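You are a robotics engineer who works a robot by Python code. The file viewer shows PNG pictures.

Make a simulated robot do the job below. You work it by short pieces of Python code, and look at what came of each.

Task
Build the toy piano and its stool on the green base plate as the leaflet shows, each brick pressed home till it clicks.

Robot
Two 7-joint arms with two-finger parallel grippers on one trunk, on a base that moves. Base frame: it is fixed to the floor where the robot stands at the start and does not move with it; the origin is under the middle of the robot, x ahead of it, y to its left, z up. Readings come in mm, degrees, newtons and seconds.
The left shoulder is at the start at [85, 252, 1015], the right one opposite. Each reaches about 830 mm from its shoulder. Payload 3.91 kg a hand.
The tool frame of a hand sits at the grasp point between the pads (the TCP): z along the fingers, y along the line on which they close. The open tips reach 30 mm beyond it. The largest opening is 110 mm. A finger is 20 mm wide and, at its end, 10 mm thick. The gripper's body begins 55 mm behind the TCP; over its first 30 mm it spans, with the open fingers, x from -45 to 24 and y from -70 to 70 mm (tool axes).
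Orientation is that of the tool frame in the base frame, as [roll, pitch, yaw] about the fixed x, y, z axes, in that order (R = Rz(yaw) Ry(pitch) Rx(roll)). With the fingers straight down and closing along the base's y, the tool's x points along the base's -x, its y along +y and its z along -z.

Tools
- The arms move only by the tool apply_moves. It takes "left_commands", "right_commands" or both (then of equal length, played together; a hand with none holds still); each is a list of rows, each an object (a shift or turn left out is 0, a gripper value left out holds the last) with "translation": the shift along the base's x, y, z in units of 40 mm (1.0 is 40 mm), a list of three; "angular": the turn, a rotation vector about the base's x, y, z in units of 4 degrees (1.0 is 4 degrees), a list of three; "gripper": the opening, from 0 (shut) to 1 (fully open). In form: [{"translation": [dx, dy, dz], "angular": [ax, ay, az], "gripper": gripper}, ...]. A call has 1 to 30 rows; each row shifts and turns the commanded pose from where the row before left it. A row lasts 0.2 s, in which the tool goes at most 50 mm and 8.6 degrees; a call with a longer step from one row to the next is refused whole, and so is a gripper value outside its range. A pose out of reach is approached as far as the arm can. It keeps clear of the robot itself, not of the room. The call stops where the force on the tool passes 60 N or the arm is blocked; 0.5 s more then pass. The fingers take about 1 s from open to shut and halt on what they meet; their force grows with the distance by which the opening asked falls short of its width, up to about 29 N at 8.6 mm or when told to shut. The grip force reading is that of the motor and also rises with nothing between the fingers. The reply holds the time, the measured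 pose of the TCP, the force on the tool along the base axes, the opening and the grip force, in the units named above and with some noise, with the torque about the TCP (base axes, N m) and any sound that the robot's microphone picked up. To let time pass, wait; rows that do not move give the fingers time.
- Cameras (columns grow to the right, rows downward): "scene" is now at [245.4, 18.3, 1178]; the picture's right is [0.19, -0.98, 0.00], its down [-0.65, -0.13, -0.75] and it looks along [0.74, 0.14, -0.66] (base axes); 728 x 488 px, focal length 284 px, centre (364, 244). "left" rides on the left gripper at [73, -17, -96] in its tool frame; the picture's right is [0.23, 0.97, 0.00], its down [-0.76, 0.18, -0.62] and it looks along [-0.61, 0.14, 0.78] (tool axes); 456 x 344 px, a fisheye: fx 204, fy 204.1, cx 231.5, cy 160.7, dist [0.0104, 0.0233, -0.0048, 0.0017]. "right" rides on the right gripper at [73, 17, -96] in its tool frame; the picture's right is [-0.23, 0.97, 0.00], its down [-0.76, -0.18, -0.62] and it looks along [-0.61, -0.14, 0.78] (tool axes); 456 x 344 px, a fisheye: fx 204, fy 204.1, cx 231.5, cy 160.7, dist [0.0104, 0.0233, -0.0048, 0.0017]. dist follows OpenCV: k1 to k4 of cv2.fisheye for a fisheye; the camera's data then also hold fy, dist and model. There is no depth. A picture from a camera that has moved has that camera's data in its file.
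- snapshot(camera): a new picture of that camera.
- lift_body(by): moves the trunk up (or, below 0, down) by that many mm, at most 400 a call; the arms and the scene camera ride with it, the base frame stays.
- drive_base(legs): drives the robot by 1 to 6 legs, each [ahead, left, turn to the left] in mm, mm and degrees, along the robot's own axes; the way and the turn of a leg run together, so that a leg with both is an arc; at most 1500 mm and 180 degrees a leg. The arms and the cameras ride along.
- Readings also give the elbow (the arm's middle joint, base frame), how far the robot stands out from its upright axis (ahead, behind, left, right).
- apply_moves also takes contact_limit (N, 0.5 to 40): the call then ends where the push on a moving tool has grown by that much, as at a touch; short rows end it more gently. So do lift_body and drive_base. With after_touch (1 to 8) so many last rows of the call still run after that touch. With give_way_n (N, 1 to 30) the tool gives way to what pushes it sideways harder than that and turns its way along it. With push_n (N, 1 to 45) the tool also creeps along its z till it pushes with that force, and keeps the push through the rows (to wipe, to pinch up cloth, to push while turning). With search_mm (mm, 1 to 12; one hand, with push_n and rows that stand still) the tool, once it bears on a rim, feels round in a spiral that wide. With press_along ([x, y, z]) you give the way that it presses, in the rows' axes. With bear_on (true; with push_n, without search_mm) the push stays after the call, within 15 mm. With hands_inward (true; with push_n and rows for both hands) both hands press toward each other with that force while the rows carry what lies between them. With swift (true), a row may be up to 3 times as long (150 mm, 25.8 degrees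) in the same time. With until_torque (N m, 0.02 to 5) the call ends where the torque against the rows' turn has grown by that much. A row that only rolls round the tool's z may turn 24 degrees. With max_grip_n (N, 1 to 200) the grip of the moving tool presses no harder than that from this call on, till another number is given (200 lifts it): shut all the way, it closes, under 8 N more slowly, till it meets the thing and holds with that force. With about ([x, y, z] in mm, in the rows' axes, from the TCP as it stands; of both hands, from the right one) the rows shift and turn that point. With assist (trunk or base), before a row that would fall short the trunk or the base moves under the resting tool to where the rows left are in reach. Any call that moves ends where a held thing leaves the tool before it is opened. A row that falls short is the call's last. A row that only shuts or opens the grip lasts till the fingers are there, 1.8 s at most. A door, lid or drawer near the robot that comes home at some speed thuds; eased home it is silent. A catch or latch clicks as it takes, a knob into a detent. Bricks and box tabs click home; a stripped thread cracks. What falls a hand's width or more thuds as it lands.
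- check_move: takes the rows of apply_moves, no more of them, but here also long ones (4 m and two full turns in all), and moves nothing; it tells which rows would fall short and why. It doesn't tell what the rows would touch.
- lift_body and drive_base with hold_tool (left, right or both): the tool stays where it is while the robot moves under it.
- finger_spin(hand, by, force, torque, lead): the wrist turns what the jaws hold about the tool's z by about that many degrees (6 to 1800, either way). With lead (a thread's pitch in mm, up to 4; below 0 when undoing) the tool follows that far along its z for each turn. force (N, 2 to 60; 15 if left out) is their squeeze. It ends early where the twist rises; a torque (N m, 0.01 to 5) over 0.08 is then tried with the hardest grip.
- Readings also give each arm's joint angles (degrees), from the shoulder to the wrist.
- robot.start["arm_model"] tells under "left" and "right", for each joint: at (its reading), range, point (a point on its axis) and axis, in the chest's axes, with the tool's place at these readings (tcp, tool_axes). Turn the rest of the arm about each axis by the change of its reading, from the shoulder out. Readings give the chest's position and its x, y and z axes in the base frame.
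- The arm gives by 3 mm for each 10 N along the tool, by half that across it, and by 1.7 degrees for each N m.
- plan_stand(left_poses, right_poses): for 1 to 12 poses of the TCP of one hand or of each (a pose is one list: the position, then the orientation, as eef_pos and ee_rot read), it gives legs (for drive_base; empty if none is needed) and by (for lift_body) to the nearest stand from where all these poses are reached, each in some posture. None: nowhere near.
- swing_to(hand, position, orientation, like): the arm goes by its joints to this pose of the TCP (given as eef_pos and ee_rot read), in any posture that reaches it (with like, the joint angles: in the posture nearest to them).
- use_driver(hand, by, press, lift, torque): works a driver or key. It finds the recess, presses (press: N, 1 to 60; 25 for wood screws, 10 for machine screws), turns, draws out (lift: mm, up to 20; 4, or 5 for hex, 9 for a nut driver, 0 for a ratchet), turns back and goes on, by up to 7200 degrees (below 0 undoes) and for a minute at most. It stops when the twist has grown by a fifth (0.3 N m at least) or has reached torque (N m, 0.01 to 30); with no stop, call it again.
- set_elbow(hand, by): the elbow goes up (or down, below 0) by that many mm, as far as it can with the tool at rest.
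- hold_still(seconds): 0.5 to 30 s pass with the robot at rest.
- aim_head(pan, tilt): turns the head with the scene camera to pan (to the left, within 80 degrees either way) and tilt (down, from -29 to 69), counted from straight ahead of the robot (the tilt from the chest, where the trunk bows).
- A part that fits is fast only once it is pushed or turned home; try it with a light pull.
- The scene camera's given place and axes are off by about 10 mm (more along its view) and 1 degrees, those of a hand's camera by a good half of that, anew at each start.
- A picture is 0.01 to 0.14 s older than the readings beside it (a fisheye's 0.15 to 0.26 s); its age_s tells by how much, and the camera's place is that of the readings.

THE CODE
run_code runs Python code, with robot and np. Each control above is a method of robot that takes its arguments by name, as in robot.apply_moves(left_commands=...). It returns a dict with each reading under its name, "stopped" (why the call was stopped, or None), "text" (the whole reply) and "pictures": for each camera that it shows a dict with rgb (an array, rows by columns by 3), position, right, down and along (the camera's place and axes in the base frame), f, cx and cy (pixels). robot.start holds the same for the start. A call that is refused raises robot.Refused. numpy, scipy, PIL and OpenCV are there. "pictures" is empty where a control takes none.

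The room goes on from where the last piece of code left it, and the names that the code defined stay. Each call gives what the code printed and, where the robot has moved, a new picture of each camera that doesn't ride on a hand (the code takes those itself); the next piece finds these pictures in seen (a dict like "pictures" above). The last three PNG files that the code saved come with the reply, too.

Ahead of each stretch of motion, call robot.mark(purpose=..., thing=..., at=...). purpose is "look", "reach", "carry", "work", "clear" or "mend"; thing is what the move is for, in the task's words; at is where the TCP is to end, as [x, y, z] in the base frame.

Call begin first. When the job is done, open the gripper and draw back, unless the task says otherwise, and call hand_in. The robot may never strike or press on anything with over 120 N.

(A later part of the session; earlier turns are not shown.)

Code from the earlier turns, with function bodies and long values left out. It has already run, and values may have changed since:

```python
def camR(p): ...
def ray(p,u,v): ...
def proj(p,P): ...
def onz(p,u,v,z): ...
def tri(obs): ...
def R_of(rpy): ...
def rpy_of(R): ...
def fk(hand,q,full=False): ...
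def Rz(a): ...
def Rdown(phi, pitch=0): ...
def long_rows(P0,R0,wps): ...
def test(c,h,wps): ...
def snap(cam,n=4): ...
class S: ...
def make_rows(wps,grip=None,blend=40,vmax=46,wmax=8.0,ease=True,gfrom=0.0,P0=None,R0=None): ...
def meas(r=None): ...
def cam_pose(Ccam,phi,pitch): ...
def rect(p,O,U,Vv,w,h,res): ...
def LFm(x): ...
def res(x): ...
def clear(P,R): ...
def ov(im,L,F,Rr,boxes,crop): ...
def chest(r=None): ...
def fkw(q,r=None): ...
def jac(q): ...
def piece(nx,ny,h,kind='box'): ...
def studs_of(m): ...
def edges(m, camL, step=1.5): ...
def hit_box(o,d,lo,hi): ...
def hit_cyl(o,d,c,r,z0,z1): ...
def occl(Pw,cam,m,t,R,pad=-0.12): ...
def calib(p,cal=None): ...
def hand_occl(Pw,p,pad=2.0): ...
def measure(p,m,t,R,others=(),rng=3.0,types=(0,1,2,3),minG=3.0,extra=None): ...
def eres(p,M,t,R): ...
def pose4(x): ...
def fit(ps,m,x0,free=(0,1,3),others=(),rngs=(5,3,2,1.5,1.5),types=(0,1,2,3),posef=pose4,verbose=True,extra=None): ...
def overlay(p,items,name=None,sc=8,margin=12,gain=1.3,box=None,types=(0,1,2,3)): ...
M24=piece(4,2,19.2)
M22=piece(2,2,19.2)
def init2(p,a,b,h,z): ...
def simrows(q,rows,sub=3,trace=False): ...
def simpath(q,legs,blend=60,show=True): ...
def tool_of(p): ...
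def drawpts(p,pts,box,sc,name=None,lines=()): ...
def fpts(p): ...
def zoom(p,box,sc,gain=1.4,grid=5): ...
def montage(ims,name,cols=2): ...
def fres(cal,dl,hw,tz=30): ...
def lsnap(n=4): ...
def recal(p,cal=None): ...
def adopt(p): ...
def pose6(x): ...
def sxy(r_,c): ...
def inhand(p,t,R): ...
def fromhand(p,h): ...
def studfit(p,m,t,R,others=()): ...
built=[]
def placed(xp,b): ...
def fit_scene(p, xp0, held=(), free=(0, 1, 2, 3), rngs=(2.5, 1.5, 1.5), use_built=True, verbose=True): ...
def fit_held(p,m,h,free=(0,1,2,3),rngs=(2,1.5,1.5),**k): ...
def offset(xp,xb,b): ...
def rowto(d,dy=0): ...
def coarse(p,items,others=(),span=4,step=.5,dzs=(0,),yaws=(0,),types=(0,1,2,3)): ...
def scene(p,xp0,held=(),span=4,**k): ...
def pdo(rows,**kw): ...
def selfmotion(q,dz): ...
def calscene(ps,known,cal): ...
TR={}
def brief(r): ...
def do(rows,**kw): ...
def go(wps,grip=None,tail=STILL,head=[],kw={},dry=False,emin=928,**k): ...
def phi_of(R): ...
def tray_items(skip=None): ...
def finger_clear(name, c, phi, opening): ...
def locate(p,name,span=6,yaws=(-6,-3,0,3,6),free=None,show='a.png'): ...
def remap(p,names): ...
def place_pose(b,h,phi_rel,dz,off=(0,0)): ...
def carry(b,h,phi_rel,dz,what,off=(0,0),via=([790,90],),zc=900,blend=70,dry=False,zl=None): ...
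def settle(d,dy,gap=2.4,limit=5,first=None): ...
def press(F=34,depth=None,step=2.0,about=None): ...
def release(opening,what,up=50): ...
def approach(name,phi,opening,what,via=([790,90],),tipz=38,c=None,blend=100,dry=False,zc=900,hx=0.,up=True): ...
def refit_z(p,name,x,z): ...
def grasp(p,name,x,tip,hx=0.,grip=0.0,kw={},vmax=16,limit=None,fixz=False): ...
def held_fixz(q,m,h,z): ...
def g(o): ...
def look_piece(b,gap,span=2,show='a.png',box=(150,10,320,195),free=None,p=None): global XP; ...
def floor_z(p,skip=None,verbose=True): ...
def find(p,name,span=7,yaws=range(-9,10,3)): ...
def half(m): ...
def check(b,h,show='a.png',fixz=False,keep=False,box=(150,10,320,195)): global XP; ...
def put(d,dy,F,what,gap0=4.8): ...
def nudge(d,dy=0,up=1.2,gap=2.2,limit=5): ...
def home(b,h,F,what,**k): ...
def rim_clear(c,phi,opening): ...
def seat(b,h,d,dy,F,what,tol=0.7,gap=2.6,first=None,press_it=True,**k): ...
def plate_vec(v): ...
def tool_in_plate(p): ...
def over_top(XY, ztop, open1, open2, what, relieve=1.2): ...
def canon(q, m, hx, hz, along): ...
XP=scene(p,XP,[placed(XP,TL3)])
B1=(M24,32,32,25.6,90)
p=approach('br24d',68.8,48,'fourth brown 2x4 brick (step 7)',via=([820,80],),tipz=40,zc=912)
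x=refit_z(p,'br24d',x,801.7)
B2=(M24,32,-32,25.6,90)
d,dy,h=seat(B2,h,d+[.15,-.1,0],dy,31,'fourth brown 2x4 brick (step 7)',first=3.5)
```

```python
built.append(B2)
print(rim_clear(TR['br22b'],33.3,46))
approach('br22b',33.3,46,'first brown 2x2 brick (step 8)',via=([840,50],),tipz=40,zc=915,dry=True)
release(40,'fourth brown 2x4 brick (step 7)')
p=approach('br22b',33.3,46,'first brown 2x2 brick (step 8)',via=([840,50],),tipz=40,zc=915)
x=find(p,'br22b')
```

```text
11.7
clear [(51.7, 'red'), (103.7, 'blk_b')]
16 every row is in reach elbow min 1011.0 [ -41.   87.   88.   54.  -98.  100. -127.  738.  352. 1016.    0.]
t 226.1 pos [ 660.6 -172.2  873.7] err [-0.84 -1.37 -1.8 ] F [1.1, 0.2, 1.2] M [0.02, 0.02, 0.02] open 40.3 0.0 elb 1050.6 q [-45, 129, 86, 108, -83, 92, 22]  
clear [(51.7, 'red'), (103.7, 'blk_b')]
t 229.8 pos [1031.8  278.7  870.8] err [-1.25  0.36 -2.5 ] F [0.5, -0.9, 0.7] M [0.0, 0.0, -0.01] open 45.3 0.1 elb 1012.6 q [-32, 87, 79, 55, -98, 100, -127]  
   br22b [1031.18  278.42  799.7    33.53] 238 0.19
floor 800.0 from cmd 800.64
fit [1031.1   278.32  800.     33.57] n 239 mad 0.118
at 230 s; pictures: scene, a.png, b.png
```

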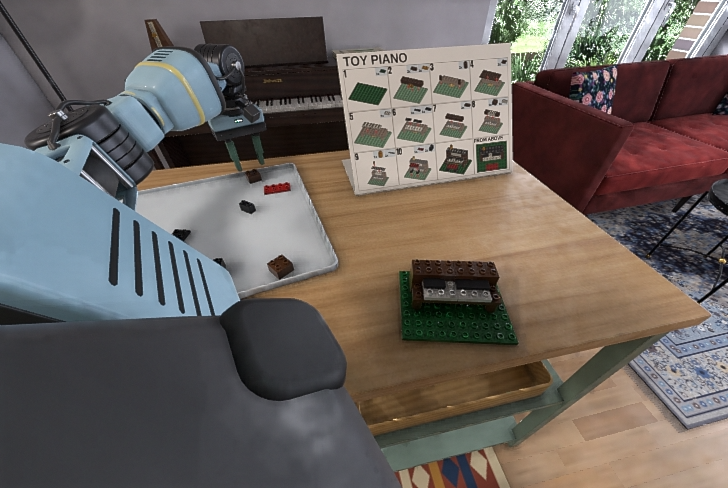

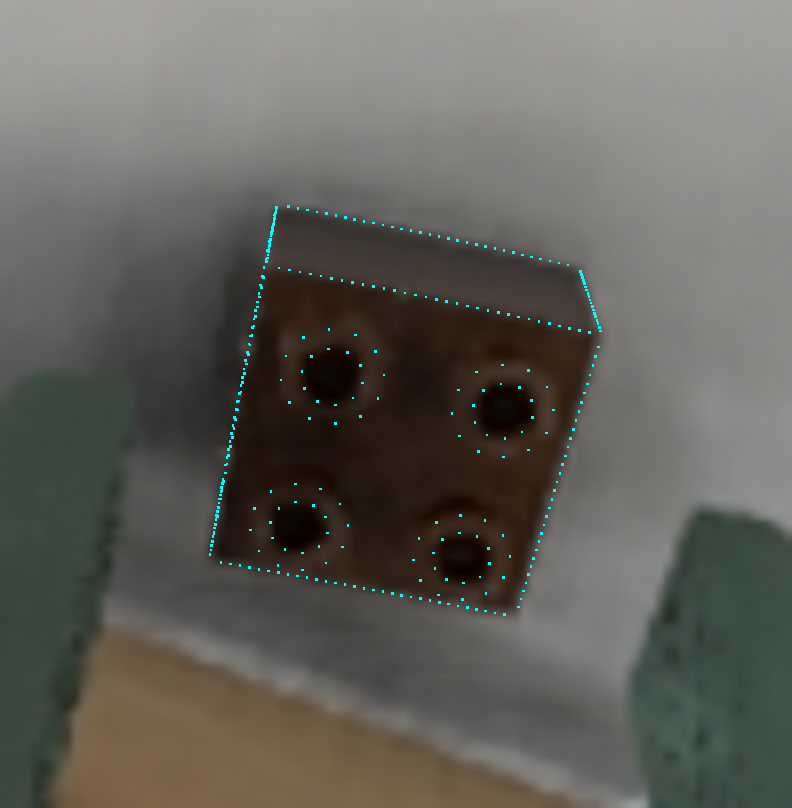

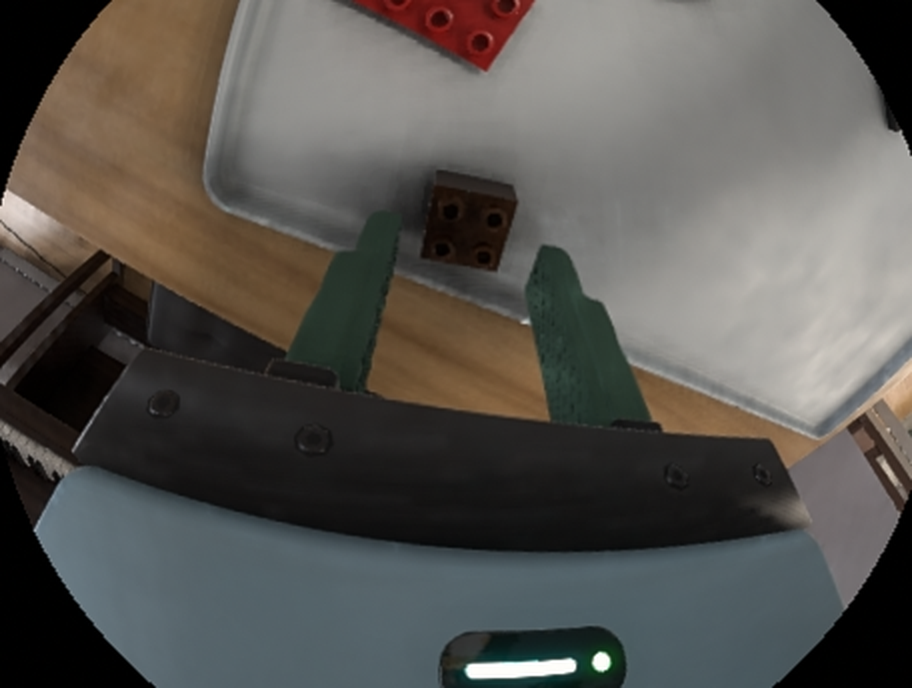

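```python
x=refit_z(p,'br22b',x,800.6)
h=grasp(p,'br22b',x,tip=6.0)
h=held_fixz(S.q,M22,h,h[0][2]-0.6)
C1=(M22,32,48,44.8,0)
XPN=np.array([632.0,-135.6,800.8,-3.7])
carry(C1,h,90,8.5,'first brown 2x2 brick (step 8)',via=([840,80],),zc=925,zl=905)
d,dy,h2=check(C1,h,keep=True,box=(150,0,350,195))
```

```text
fit [1030.95  278.12  800.6    33.66] n 237 mad 0.122
grasp d [  0.1    1.07 -32.75] dyaw 0.87
t 232.0 pos [1033.7  278.6  838.4] err [ 0.54 -0.81 -2.15] F [-0.8, -0.4, -0.1] M [0.0, -0.01, 0.02] open 30.8 28.3 elb 1008.7 q [-34, 86, 75, 56, -94, 94, -126]  
held [1032.9   278.89  801.42   34.22] in hand [-1.07  0.21 35.33] yaw 0.69
held [1032.74  278.59  802.02   34.1 ] in hand [-0.77  0.05 34.73] yaw 0.57
t 235.5 pos [665.8 -92.4 895.4] err [-1.23 -1.86  0.17] F [0.3, -0.1, -0.1] M [0.0, 0.03, -0.03] open 30.8 28.8 elb 1071.9 q [-32, 117, 77, 121, -78, 91, 21]  
held [666.28 -91.76 859.42  86.46] in hand [-0.58 -0.03 34.73] yaw 0.84
plate [ 630.41 -138.04  799.49   -4.23] n 1220 mad 0.09
to go [-0.35 -0.96 -8.73] yaw -0.42
at 236 s; pictures: scene, a.png
```

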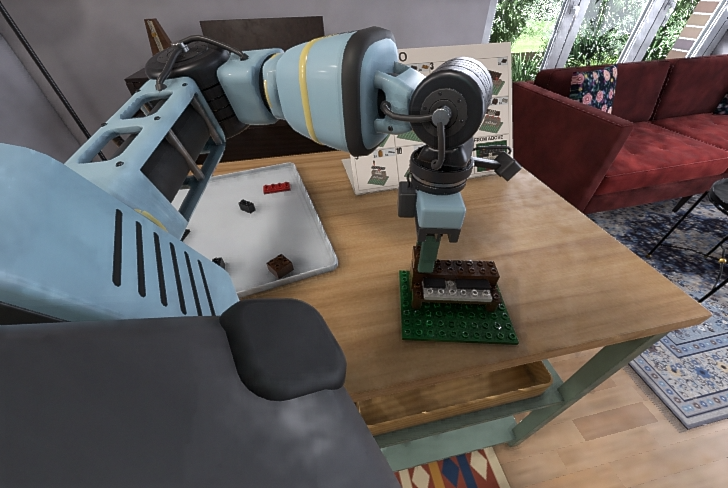

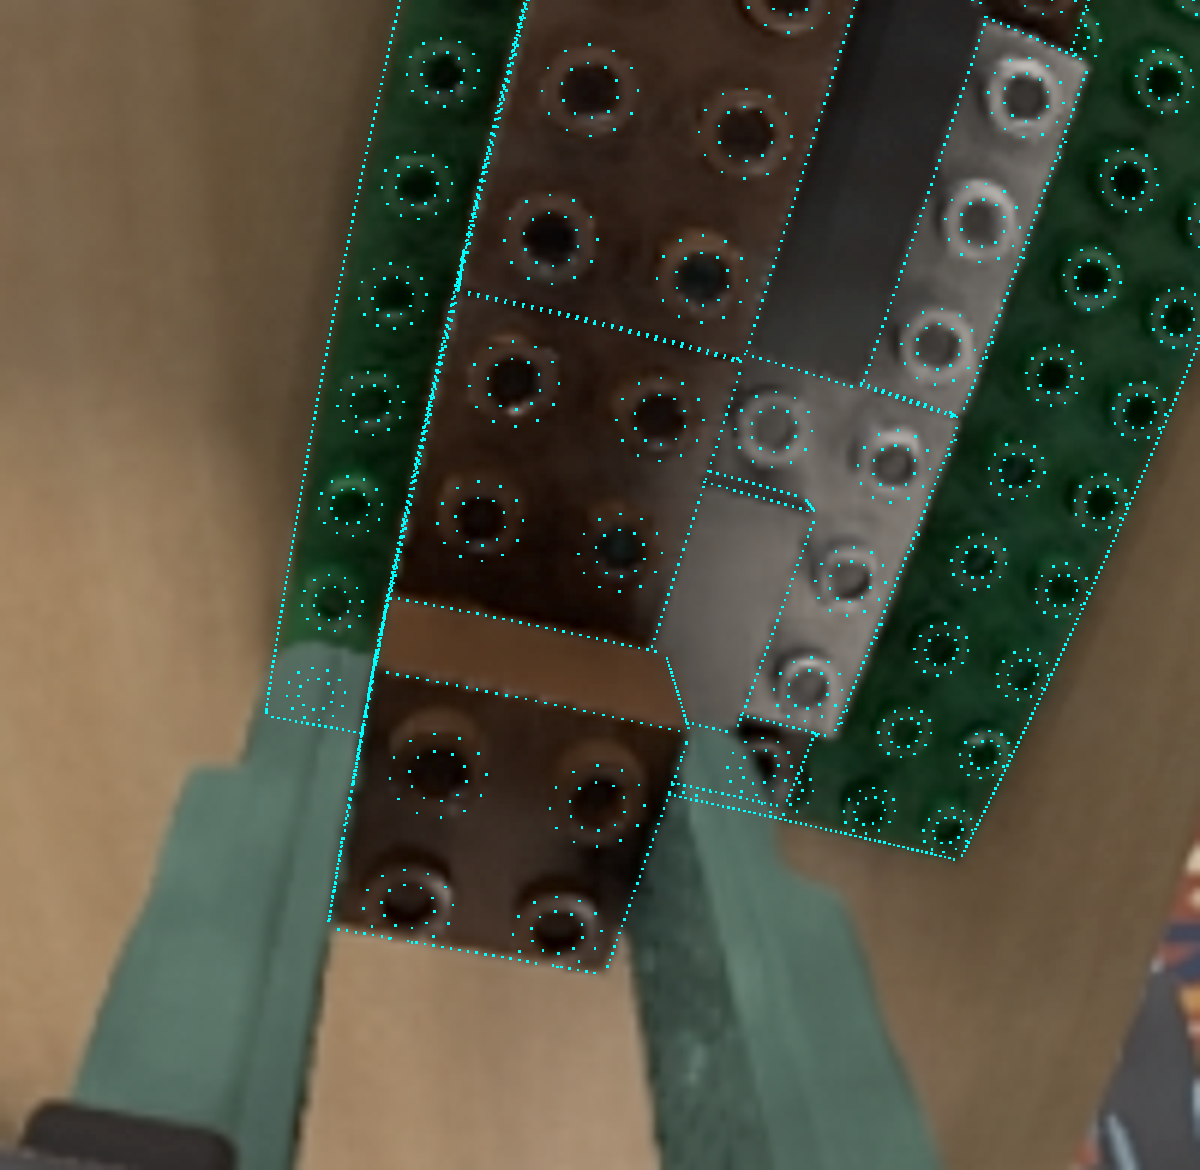

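```python
h=canon(S.q,M22,-0.55,34.73,0); t,R=fromhand(S.q,h); d,dy=offset(XP,np.r_[t,rpy_of(R)[2]],C1)
d,dy,h=seat(C1,h,d,dy,22,'first brown 2x2 brick (step 8)',keep=True)
built.append(C1) if S.last.get('heard') else print('NO CLICK')
approach('wbrick',52.9,48,'white 2x4 brick (step 8)',via=([770,120],[740,330]),tipz=40,zc=930,dry=True)
```

```text
to go [-0.33 -0.74 -8.73] yaw -0.05
t 237.1 pos [666.1 -92.2 889.8] err [-0.6  -0.92  0.7 ] F [-0.9, -1.8, 2.2] M [-0.03, -0.01, -0.02] open 30.8 28.4 elb 1070.6 q [-33, 117, 76, 121, -78, 90, 21]  
held [665.88 -93.   852.78  86.55] in hand [-0.64 -0.06 34.73] yaw 1.05
plate [ 630.32 -138.95  798.88   -4.3 ] n 1192 mad 0.093
to go [ 0.05 -0.4  -2.7 ] yaw 0.01
t 239.3 pos [666.3 -93.7 886.4] err [-0.4  -2.42  0.  ] F [-0.1, -0.3, 3.8] M [-0.02, -0.07, -0.02] open 30.8 28.7 elb 1074.2 q [-33, 117, 75, 121, -79, 89, 21] HEARD click STOP stopped in row 8 (left hand): the force on the tool changed by as much as was asked; the c
held [666.16 -92.88 851.05  86.52] in hand [-0.69 -0.04 34.73] yaw 0.99
plate [ 630.62 -138.94  800.48   -4.24] n 1186 mad 0.086
to go [ 0.02 -0.42  0.63] yaw 0.04
clear [(32.7, 'lid'), (46.2, 'candle')]
15 every row is in reach elbow min 938.0 [-40.  13. 106. 140. -85. 114. -97. 374. 509. 938.   0.]
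at 239 s; pictures: scene
```

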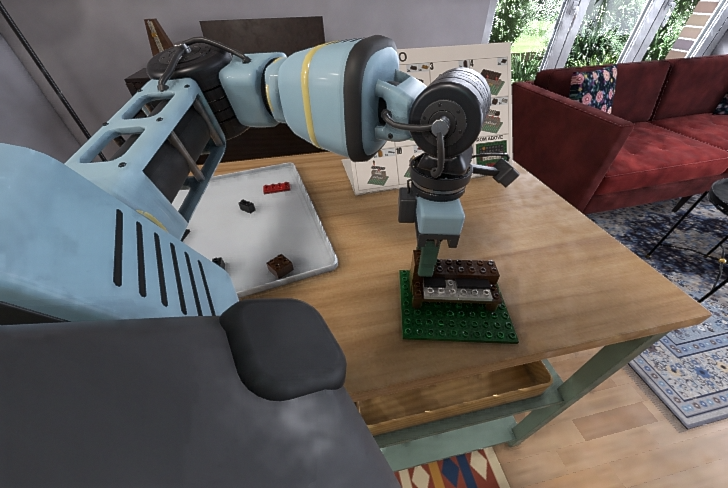

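```python
release(42,'first brown 2x2 brick (step 8)')
p=approach('wbrick',52.9,48,'white 2x4 brick (step 8)',via=([770,120],[740,330]),tipz=40,zc=932)
x=find(p,'wbrick')
```

```text
t 239.8 pos [666.7 -92.5 884.7] err [-0.   -1.22 -1.7 ] F [-0.4, 0.3, 0.4] M [-0.01, 0.03, -0.02] open 41.8 0.1 elb 1074.2 q [-33, 117, 75, 121, -79, 89, 21]  
clear [(32.7, 'lid'), (46.2, 'candle')]
t 243.4 pos [629.  393.2 871.5] err [-0.25 -0.54 -1.8 ] F [0.6, -0.7, 0.9] M [-0.02, 0.03, 0.02] open 47.9 0.1 elb 988.0 q [-49, 10, 103, 140, -83, 103, -98]  
   wbrick [629.25 394.26 803.82  52.67] 376 0.23
   lid [761.31 373.76 801.99 175.64] 543 0.31
floor 802.8 from cmd 801.91
fit [629.45 394.67 802.8   52.77] n 377 mad 0.154
at 243 s; pictures: scene, a.png, b.png
```

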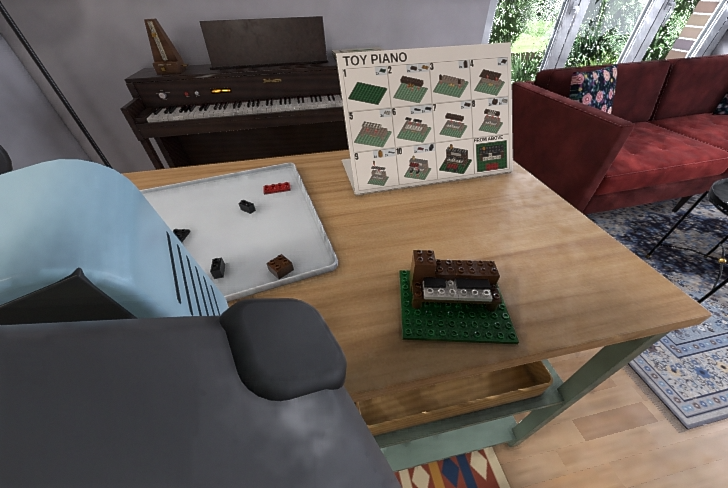

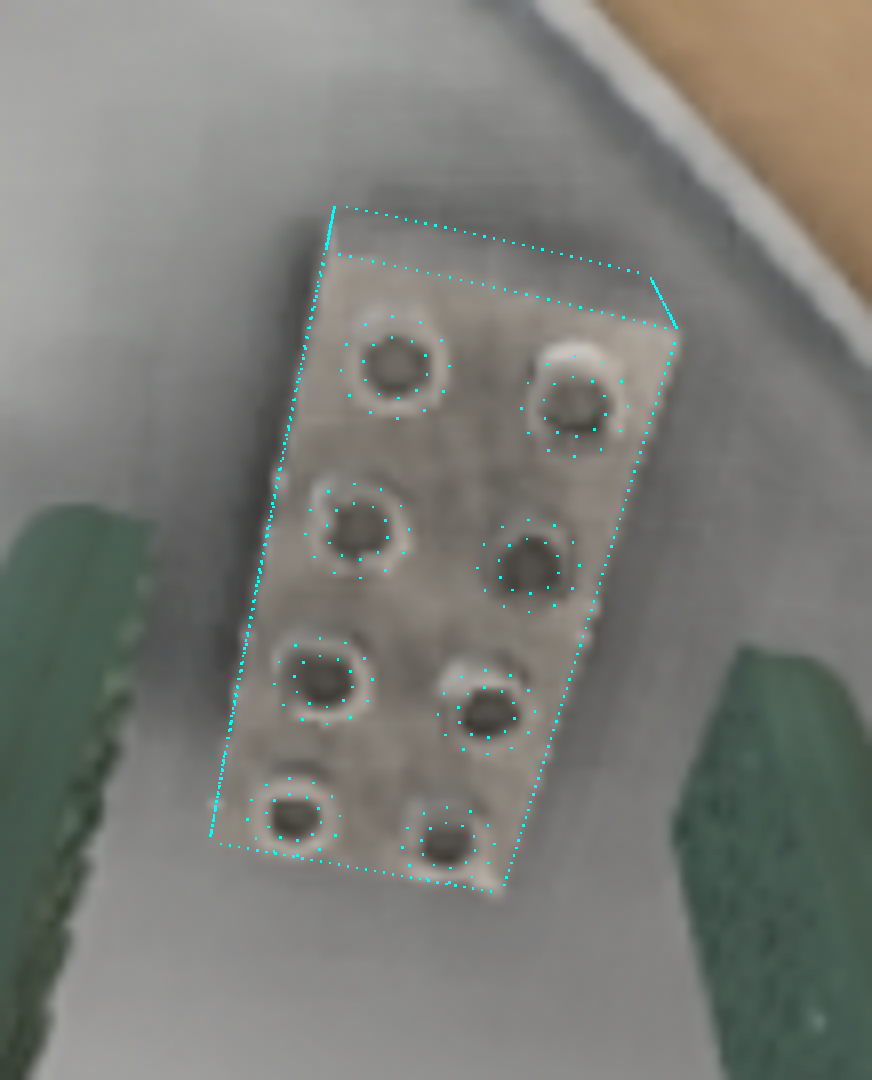

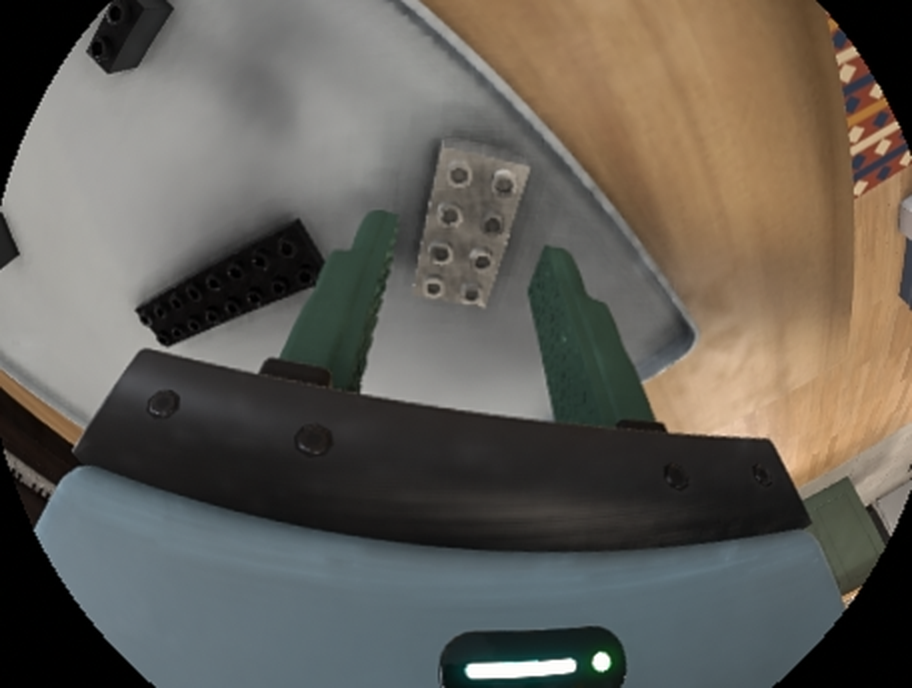

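```python
rim=np.array([onz(p,u/2-.5,v/2-.5,815)[:2] for u,v in[(450,35),(530,115),(600,195),(680,310)]]); dv=np.linalg.svd(rim-rim.mean(0))[2][0]; nN=np.array([dv[1],-dv[0]]); nN*=np.sign(nN[0]); eN=nN@rim.mean(0); print(nN,eN,rim@nN-eN)
def near_clear(c,phi,opening):
    w=opening/2+1.3; pts=np.array([[x_,s*(w+10)] for s in(-1,1) for x_ in(-10,10)])@Rz(phi)[:2,:2].T+c[:2]; return round(float((pts@nN).min()-eN-2),1)
print('white',near_clear(x,x[3],48),'br22a',near_clear(TR['br22a'],46,46),'candle',[near_clear(TR['candle'],a,30) for a in(30,60,90)],'blk_a',near_clear(TR['blk_a'],14,30))
assert near_clear(x,x[3],48)>2
h=grasp(p,'wbrick',x,tip=6.0)
q=S.q; zq=floor_z(q); print('tips above floor',q['P'][2]-30-zq)
h=held_fixz(q,M24,h,h[0][2]+0.6)
C2=(M24,32,0,44.8,90)
XPN=np.array([631.6,-136.6,800.8,-4.1])
carry(C2,h,90,8.5,'white 2x4 brick (step 8)',via=([740,330],[770,100]),zc=942,zl=905,off=(0,-3.2))
d,dy,h2=check(C2,h,keep=True,box=(150,0,350,195))
```

```text
[0.94 0.34] 678.6521590893435 [ 0.3  -0.   -0.6   0.31]
white 18.3 br22a 9.2 candle [23.3, 13.1, 9.6] blk_a 57.2
grasp d [  0.92   2.1  -31.81] dyaw 0.5
t 245.3 pos [629.7 395.5 839.4] err [-0.47 -0.34 -2.09] F [-0.1, 0.9, 0.3] M [-0.03, 0.01, 0.0] open 30.4 28.8 elb 973.6 q [-47, 9, 96, 140, -89, 101, -99]  
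held [630.21 394.1  803.1   52.92] in hand [-0.44 -0.04 34.88] yaw 0.08
   lid [762.3  374.49 801.   175.85] 427 0.21
floor 801.03 from cmd 801.09
tips above floor 6.956887763936038
held [630.3  394.38 802.5   52.92] in hand [-0.71  0.06 35.48] yaw 0.09
t 249.3 pos [ 661.9 -141.9  895.1] err [-1.4   0.89 -0.88] F [-0.6, -0.4, 0.3] M [0.04, 0.01, 0.0] open 30.4 29.1 elb 1058.1 q [-44, 125, 89, 112, -81, 95, 22]  
held [ 662.5  -141.96  858.31   85.56] in hand [-0.9  -0.01 35.48] yaw 0.27
plate [ 630.88 -138.01  799.91   -4.19] n 1212 mad 0.12
to go [ 0.38  1.8  -7.2 ] yaw 0.44
at 249 s; pictures: scene, a.png
```

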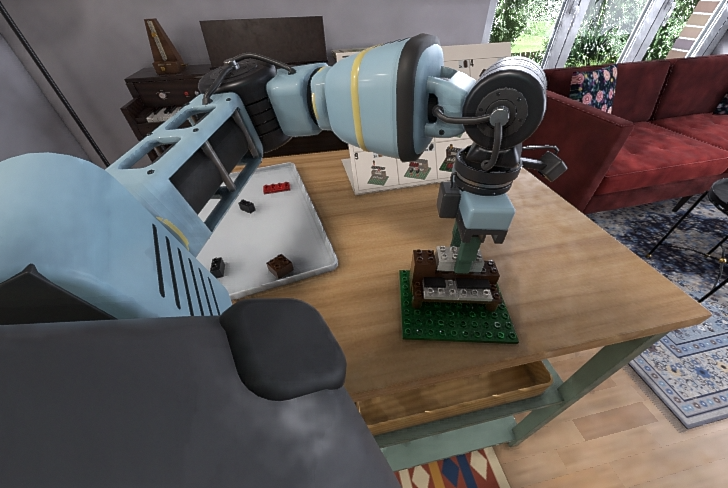

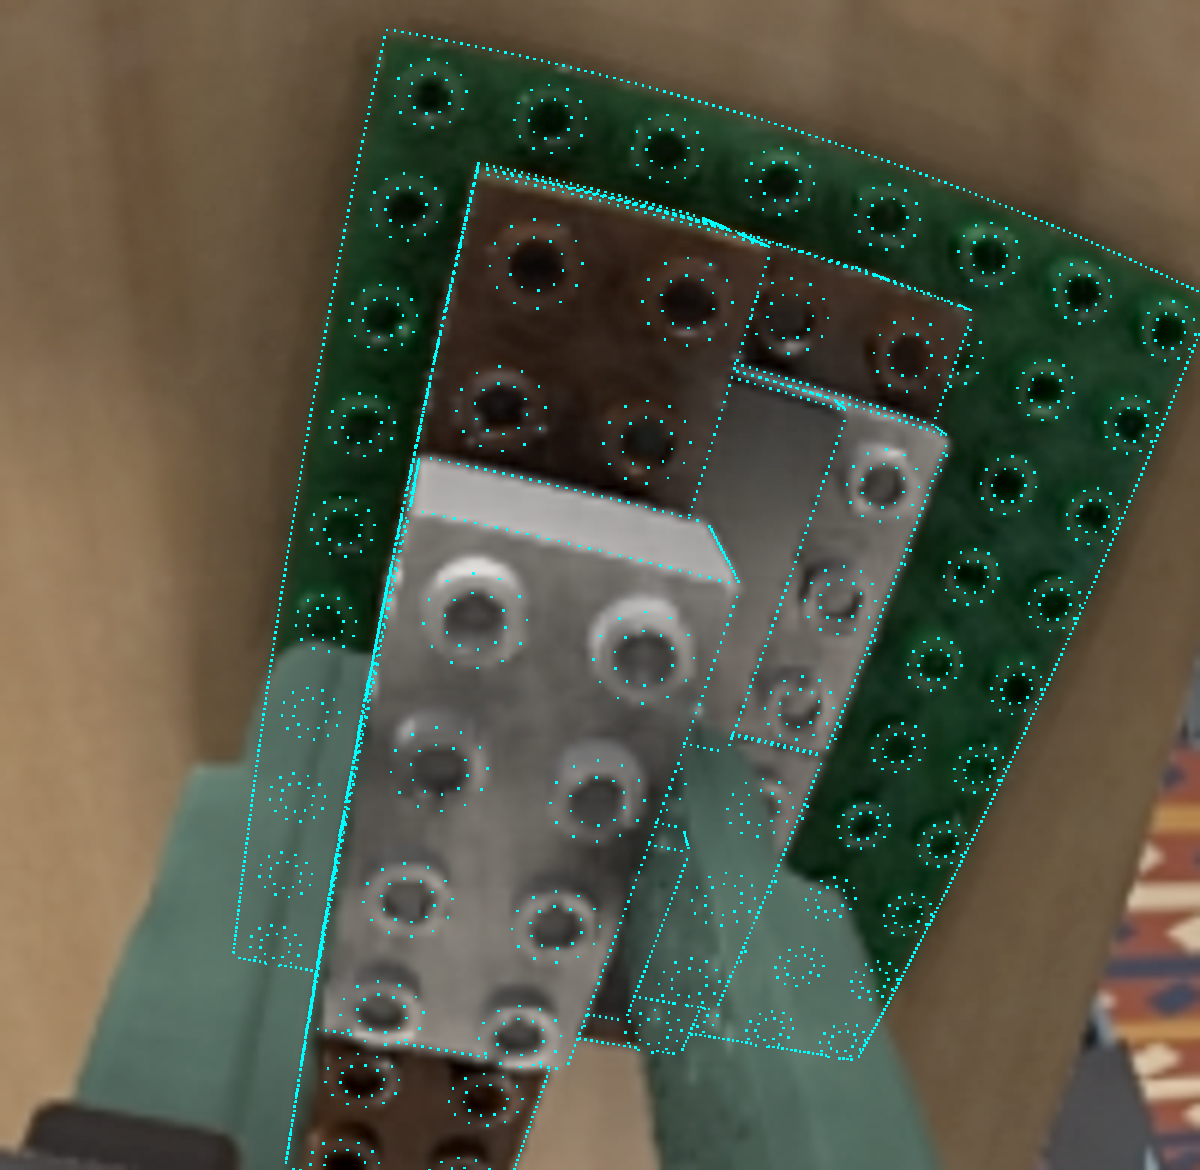

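```python
h=canon(S.q,M24,-0.65,35.48,0); t,R=fromhand(S.q,h); d,dy=offset(XP,np.r_[t,rpy_of(R)[2]],C2)
d,dy,h=seat(C2,h,d,dy,32,'white 2x4 brick (step 8)',keep=True,first=0.8)
built.append(C2) if S.last.get('heard') else print('NO CLICK')
approach('br22a',46,46,'second brown 2x2 brick (step 8)',via=(),tipz=40,zc=935,dry=True)
```

```text
to go [ 0.38  1.87 -7.19] yaw 0.33
t 250.8 pos [ 662.8 -142.1  891.8] err [-0.88 -1.17  0.42] F [1.2, -0.5, 3.0] M [0.07, 0.03, -0.02] open 30.4 29.4 elb 1050.7 q [-44, 124, 88, 113, -81, 94, 22]  
held [ 662.43 -141.85  855.93   86.11] in hand [-0.86 -0.02 35.48] yaw 0.26
plate [ 630.53 -139.12  801.08   -4.08] n 1201 mad 0.118
to go [ 0.1   0.66 -3.65] yaw -0.13
t 253.1 pos [ 663.9 -142.6  890.8] err [ 0.22 -1.67  0.  ] F [-0.5, -0.8, 2.9] M [-0.09, 0.02, 0.05] open 30.4 29.0 elb 1056.5 q [-43, 125, 87, 112, -81, 93, 22]  STOP stopped in row 9 (left hand): the force on the tool changed by as much as was asked; the c
held [ 663.95 -143.85  853.63   86.18] in hand [-0.97  0.04 35.48] yaw 0.28
plate [ 630.32 -139.01  798.32   -4.09] n 1163 mad 0.111
to go [-1.68  2.87 -4.11] yaw -0.2
NO CLICK
clear [(65.8, 'blk_a'), (183.8, 'blk_b')]
10 every row is in reach elbow min 985.0 [-38.  68.  89. 141. -82. 104. -46. 669. 438. 985.   0.]
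at 253 s; pictures: scene
```

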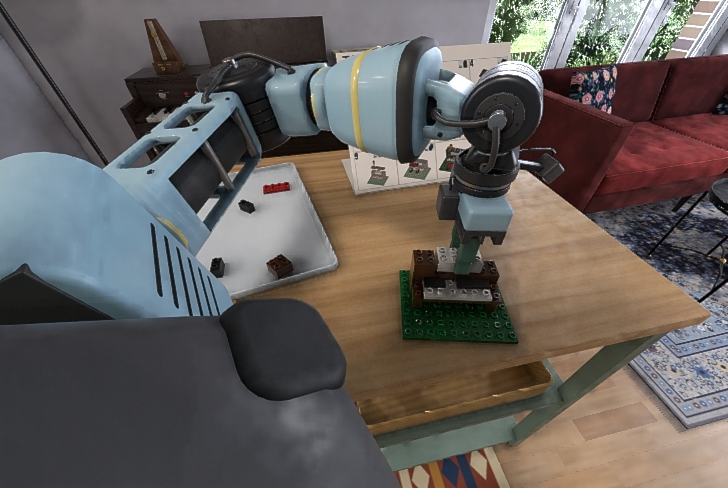

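```python
robot.mark(purpose='mend',thing='white 2x4 brick (step 8)',at=[float(v) for v in S.P+d])
nudge(d+[0,.2,0],dy,up=2.0)
d,dy,h=check(C2,h,keep=True,box=(150,0,350,195))
```

```text
t 254.7 pos [ 663.3 -142.3  890.4] err [-0.48 -2.23  1.05] F [0.5, 0.2, 4.5] M [-0.03, -0.04, 0.03] open 30.4 29.1 elb 1054.3 q [-43, 124, 87, 113, -81, 93, 22]  
held [ 663.57 -141.73  852.98   86.22] in hand [-1.04  0.08 35.48] yaw 0.39
plate [ 631.77 -139.95  798.97   -4.22] n 1191 mad 0.108
to go [ 0.11 -0.18 -2.81] yaw -0.25
at 255 s; pictures: scene, a.png
```

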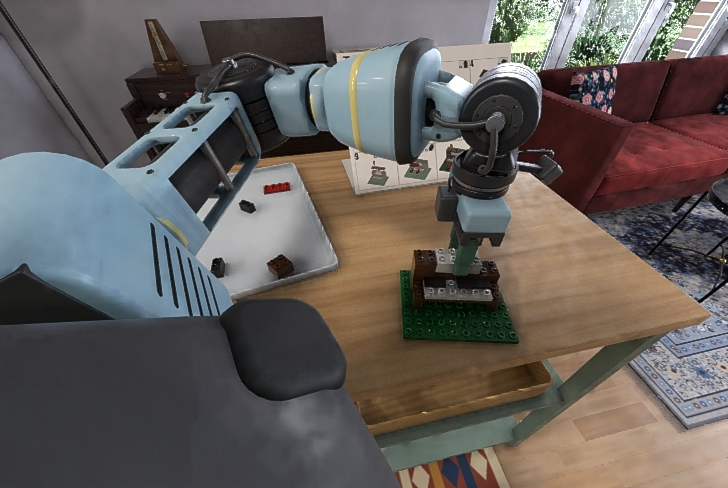

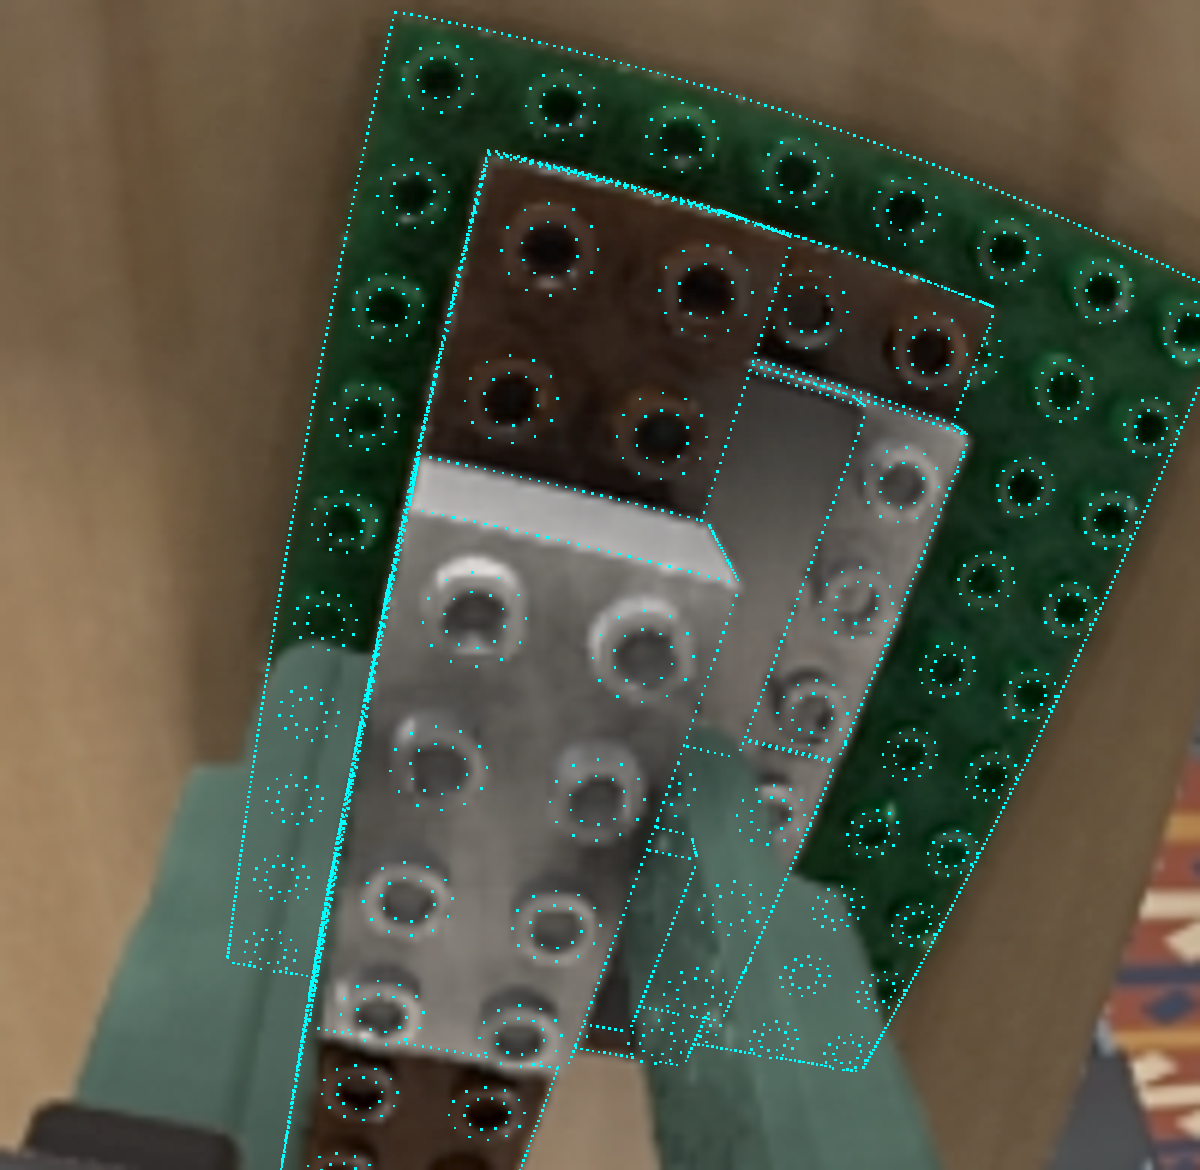

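```python
def seat(b,h,d,dy,F,what,tol=0.45,gap=2.4,first=None,press_it=True,**k):
    settle(d,dy,gap=gap,limit=5,first=first)
    d,dy,h=check(b,h,show=None,**k); L=max(half(b[0]))
    good=lambda: -d[2]<=3.3 or (np.hypot(d[0],d[1])+max(0,abs(dy)-.3)*L/57<=tol and -d[2]<5.2)
    if not good():
        nudge(d,dy); d,dy,h=check(b,h,show=None,**k)
    if good() and press_it: r=home(b,h,F,what,**k)
    else: print('NOT PRESSED')
    return d,dy,h
r=home(C2,h,32,'white 2x4 brick (step 8)',keep=True)
built.append(C2) if S.last.get('heard') else print('NO CLICK')
```

```text
t 257.5 pos [ 663.7 -142.4  886.1] err [-0.08 -2.33  0.  ] F [1.0, -0.9, 2.6] M [-0.04, -0.1, -0.02] open 30.4 29.1 elb 1057.7 q [-42, 124, 85, 113, -81, 92, 22] HEARD click STOP stopped in row 11 (left hand): the force on the tool changed by as much as was asked; the 
held [ 664.13 -141.63  849.54   85.99] in hand [-1.17  0.06 35.48] yaw 0.3
plate [ 632.29 -139.99  799.31   -4.41] n 1183 mad 0.118
to go [ 0.1  -0.3   0.97] yaw -0.3
at 258 s; pictures: scene
```

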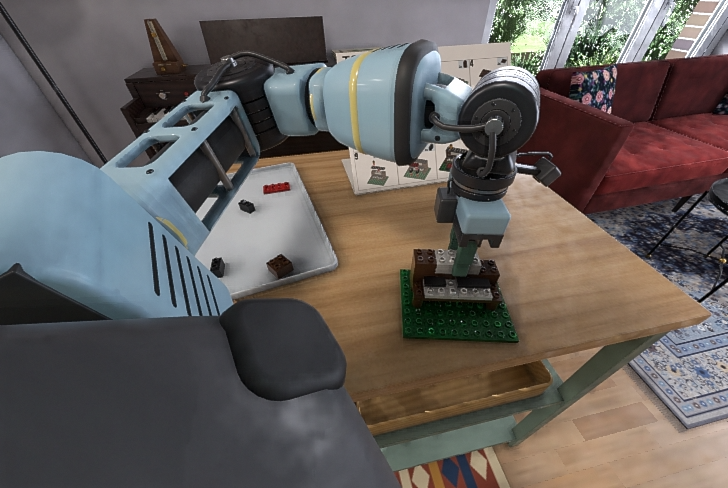

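```python
release(42,'white 2x4 brick (step 8)')
p=approach('br22a',46,46,'second brown 2x2 brick (step 8)',via=(),tipz=40,zc=935)
x=find(p,'br22a')
```

```text
t 258.2 pos [ 663.5 -141.7  884.9] err [-0.28 -1.63 -1.2 ] F [-0.5, -0.3, 0.6] M [-0.02, -0.03, 0.02] open 42.6 0.1 elb 1059.6 q [-42, 124, 85, 113, -81, 92, 22]  
clear [(65.8, 'blk_a'), (183.8, 'blk_b')]
t 260.6 pos [708.8 142.8 872.6] err [ 1.32 -0.79 -0.7 ] F [-0.1, 0.3, 0.0] M [-0.01, 0.0, -0.02] open 45.3 0.1 elb 981.5 q [-36, 68, 87, 141, -83, 105, -46]  
   br22a [ 707.84  145.27  800.71 -134.18] 242 0.18
floor 801.56 from cmd 803.78
fit [ 707.67  144.92  801.56 -134.02] n 243 mad 0.103
at 261 s; pictures: scene, a.png, b.png
```

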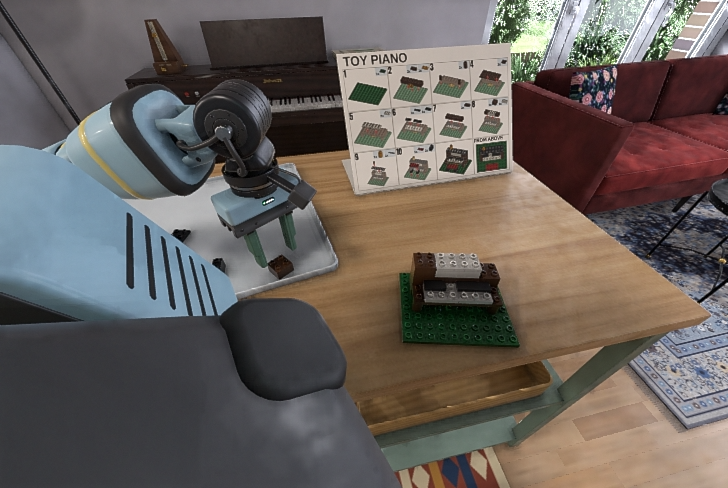

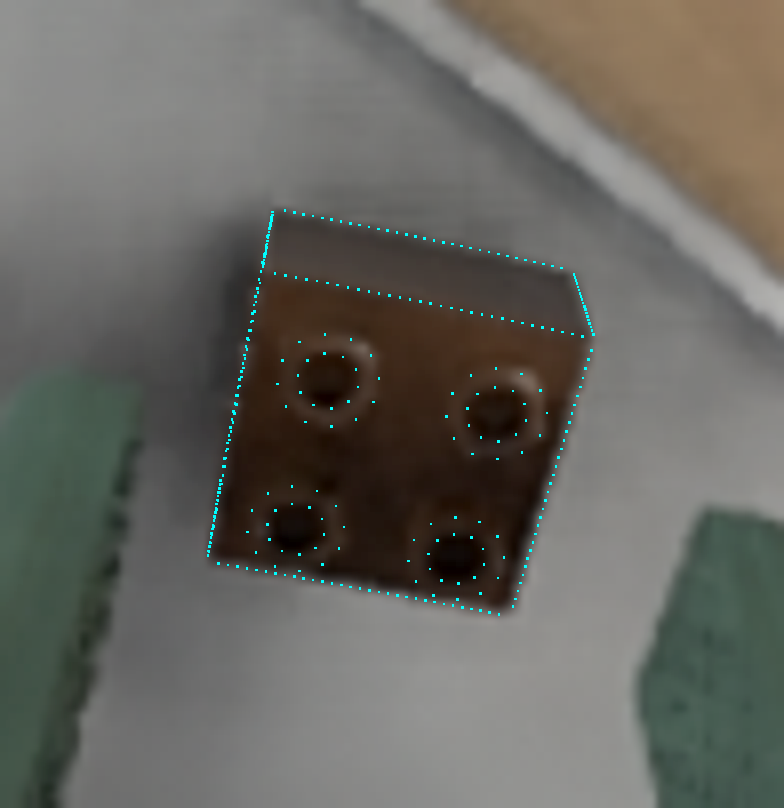

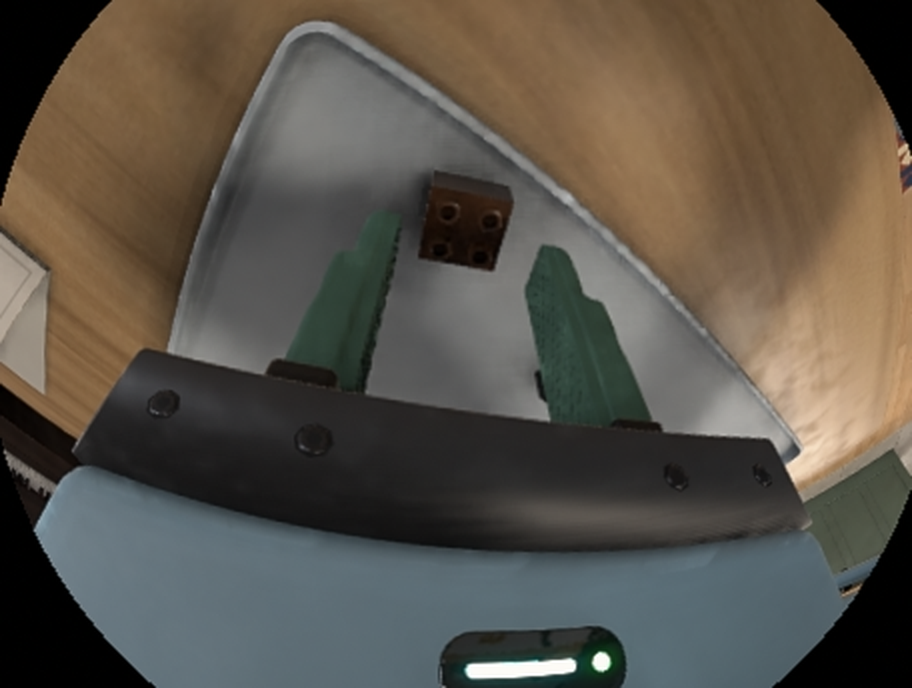

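```python
h=grasp(p,'br22a',x,tip=6.0)
h=held_fixz(S.q,M22,h,h[0][2]-0.6); h=canon(S.q,M22,h[0][0]+.2,h[0][2],0)
C3=(M22,32,-48,44.8,0)
XPN=np.array([632.2,-138.0,800.8,-4.2])
carry(C3,h,90,8.5,'second brown 2x2 brick (step 8)',via=(),zc=942,zl=920,off=(0,-3.2))
d,dy,h2=check(C3,h,keep=True,box=(150,0,350,195))
```

```text
grasp d [  1.51   1.65 -34.92] dyaw 0.71
t 262.9 pos [709.  143.2 837.7] err [ 0.01 -2.04 -0.68] F [0.8, 0.2, 0.8] M [0.03, -0.02, -0.01] open 30.7 28.8 elb 981.7 q [-40, 66, 83, 141, -88, 99, -47]  
held [ 708.9   144.56  801.03 -132.92] in hand [-1.08  0.02 34.5 ] yaw 0.78
held [ 708.78  144.24  801.62 -132.93] in hand [-0.77 -0.11 33.9 ] yaw 0.77
t 265.8 pos [ 660.5 -192.3  894.8] err [ 0.13 -0.33  0.4 ] F [0.0, 0.1, 0.3] M [0.0, 0.01, -0.02] open 30.7 28.8 elb 1059.5 q [-43, 133, 86, 103, -81, 93, 20]  
held [ 659.95 -192.75  858.68   86.44] in hand [-0.91  0.08 33.89] yaw 1.16
plate [ 626.43 -138.41  797.62   -3.86] n 920 mad 0.115
to go [-4.82  4.63 -9.86] yaw 0.65
at 266 s; pictures: scene, a.png
```

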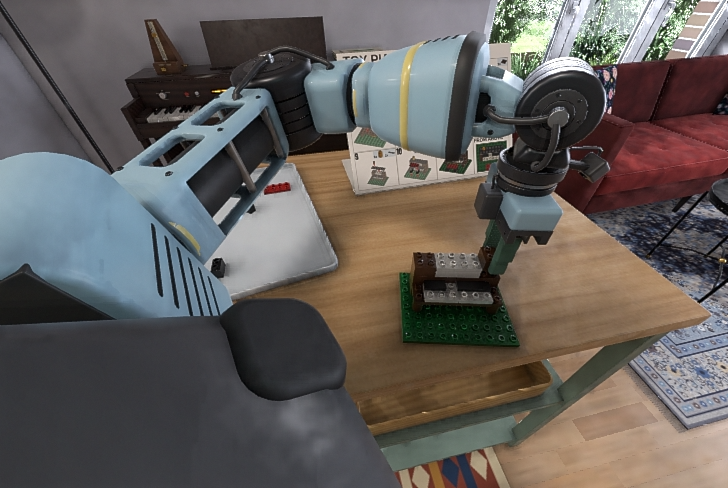

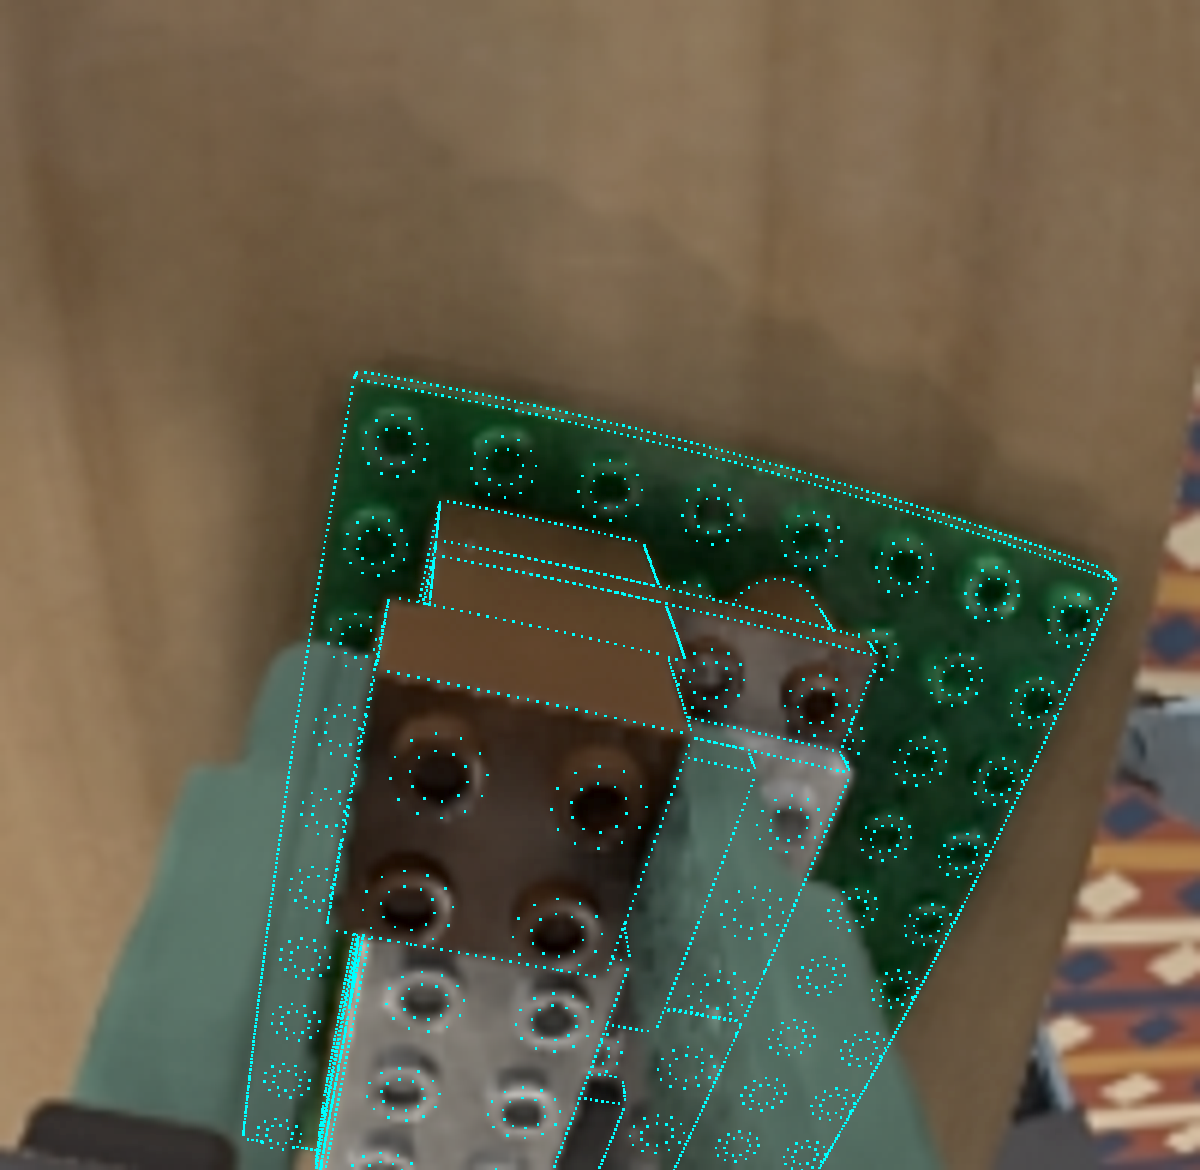

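```python
d,dy,h=seat(C3,h,d+[0,.1,0],dy,22,'second brown 2x2 brick (step 8)',keep=True,first=3.2)
built.append(C3) if S.last.get('heard') else print('NO CLICK')
```

```text
t 267.6 pos [ 654.5 -186.7  887.6] err [-1.05  0.54  0.67] F [-0.6, 1.1, 4.5] M [0.02, 0.06, 0.03] open 30.7 29.0 elb 1062.9 q [-44, 132, 86, 105, -81, 92, 22]  
held [ 654.38 -187.28  852.95   86.91] in hand [-0.93  0.06 33.89] yaw 1.16
plate [ 625.72 -137.39  798.52   -3.8 ] n 897 mad 0.127
to go [ 0.11  0.23 -3.23] yaw 0.25
t 269.8 pos [ 655.8 -188.3  885. ] err [ 0.25 -1.06  0.  ] F [0.3, -0.7, 3.0] M [-0.02, 0.03, 0.02] open 30.7 29.0 elb 1056.5 q [-44, 132, 86, 105, -82, 92, 22] HEARD click STOP stopped in row 9 (left hand): the force on the tool changed by as much as was asked; the c
held [ 656.89 -188.01  849.44   87.04] in hand [-1.08  0.08 33.89] yaw 1.16
plate [ 628.13 -138.21  798.44   -3.74] n 841 mad 0.113
to go [0.05 0.33 0.2 ] yaw 0.17
at 270 s; pictures: scene
```

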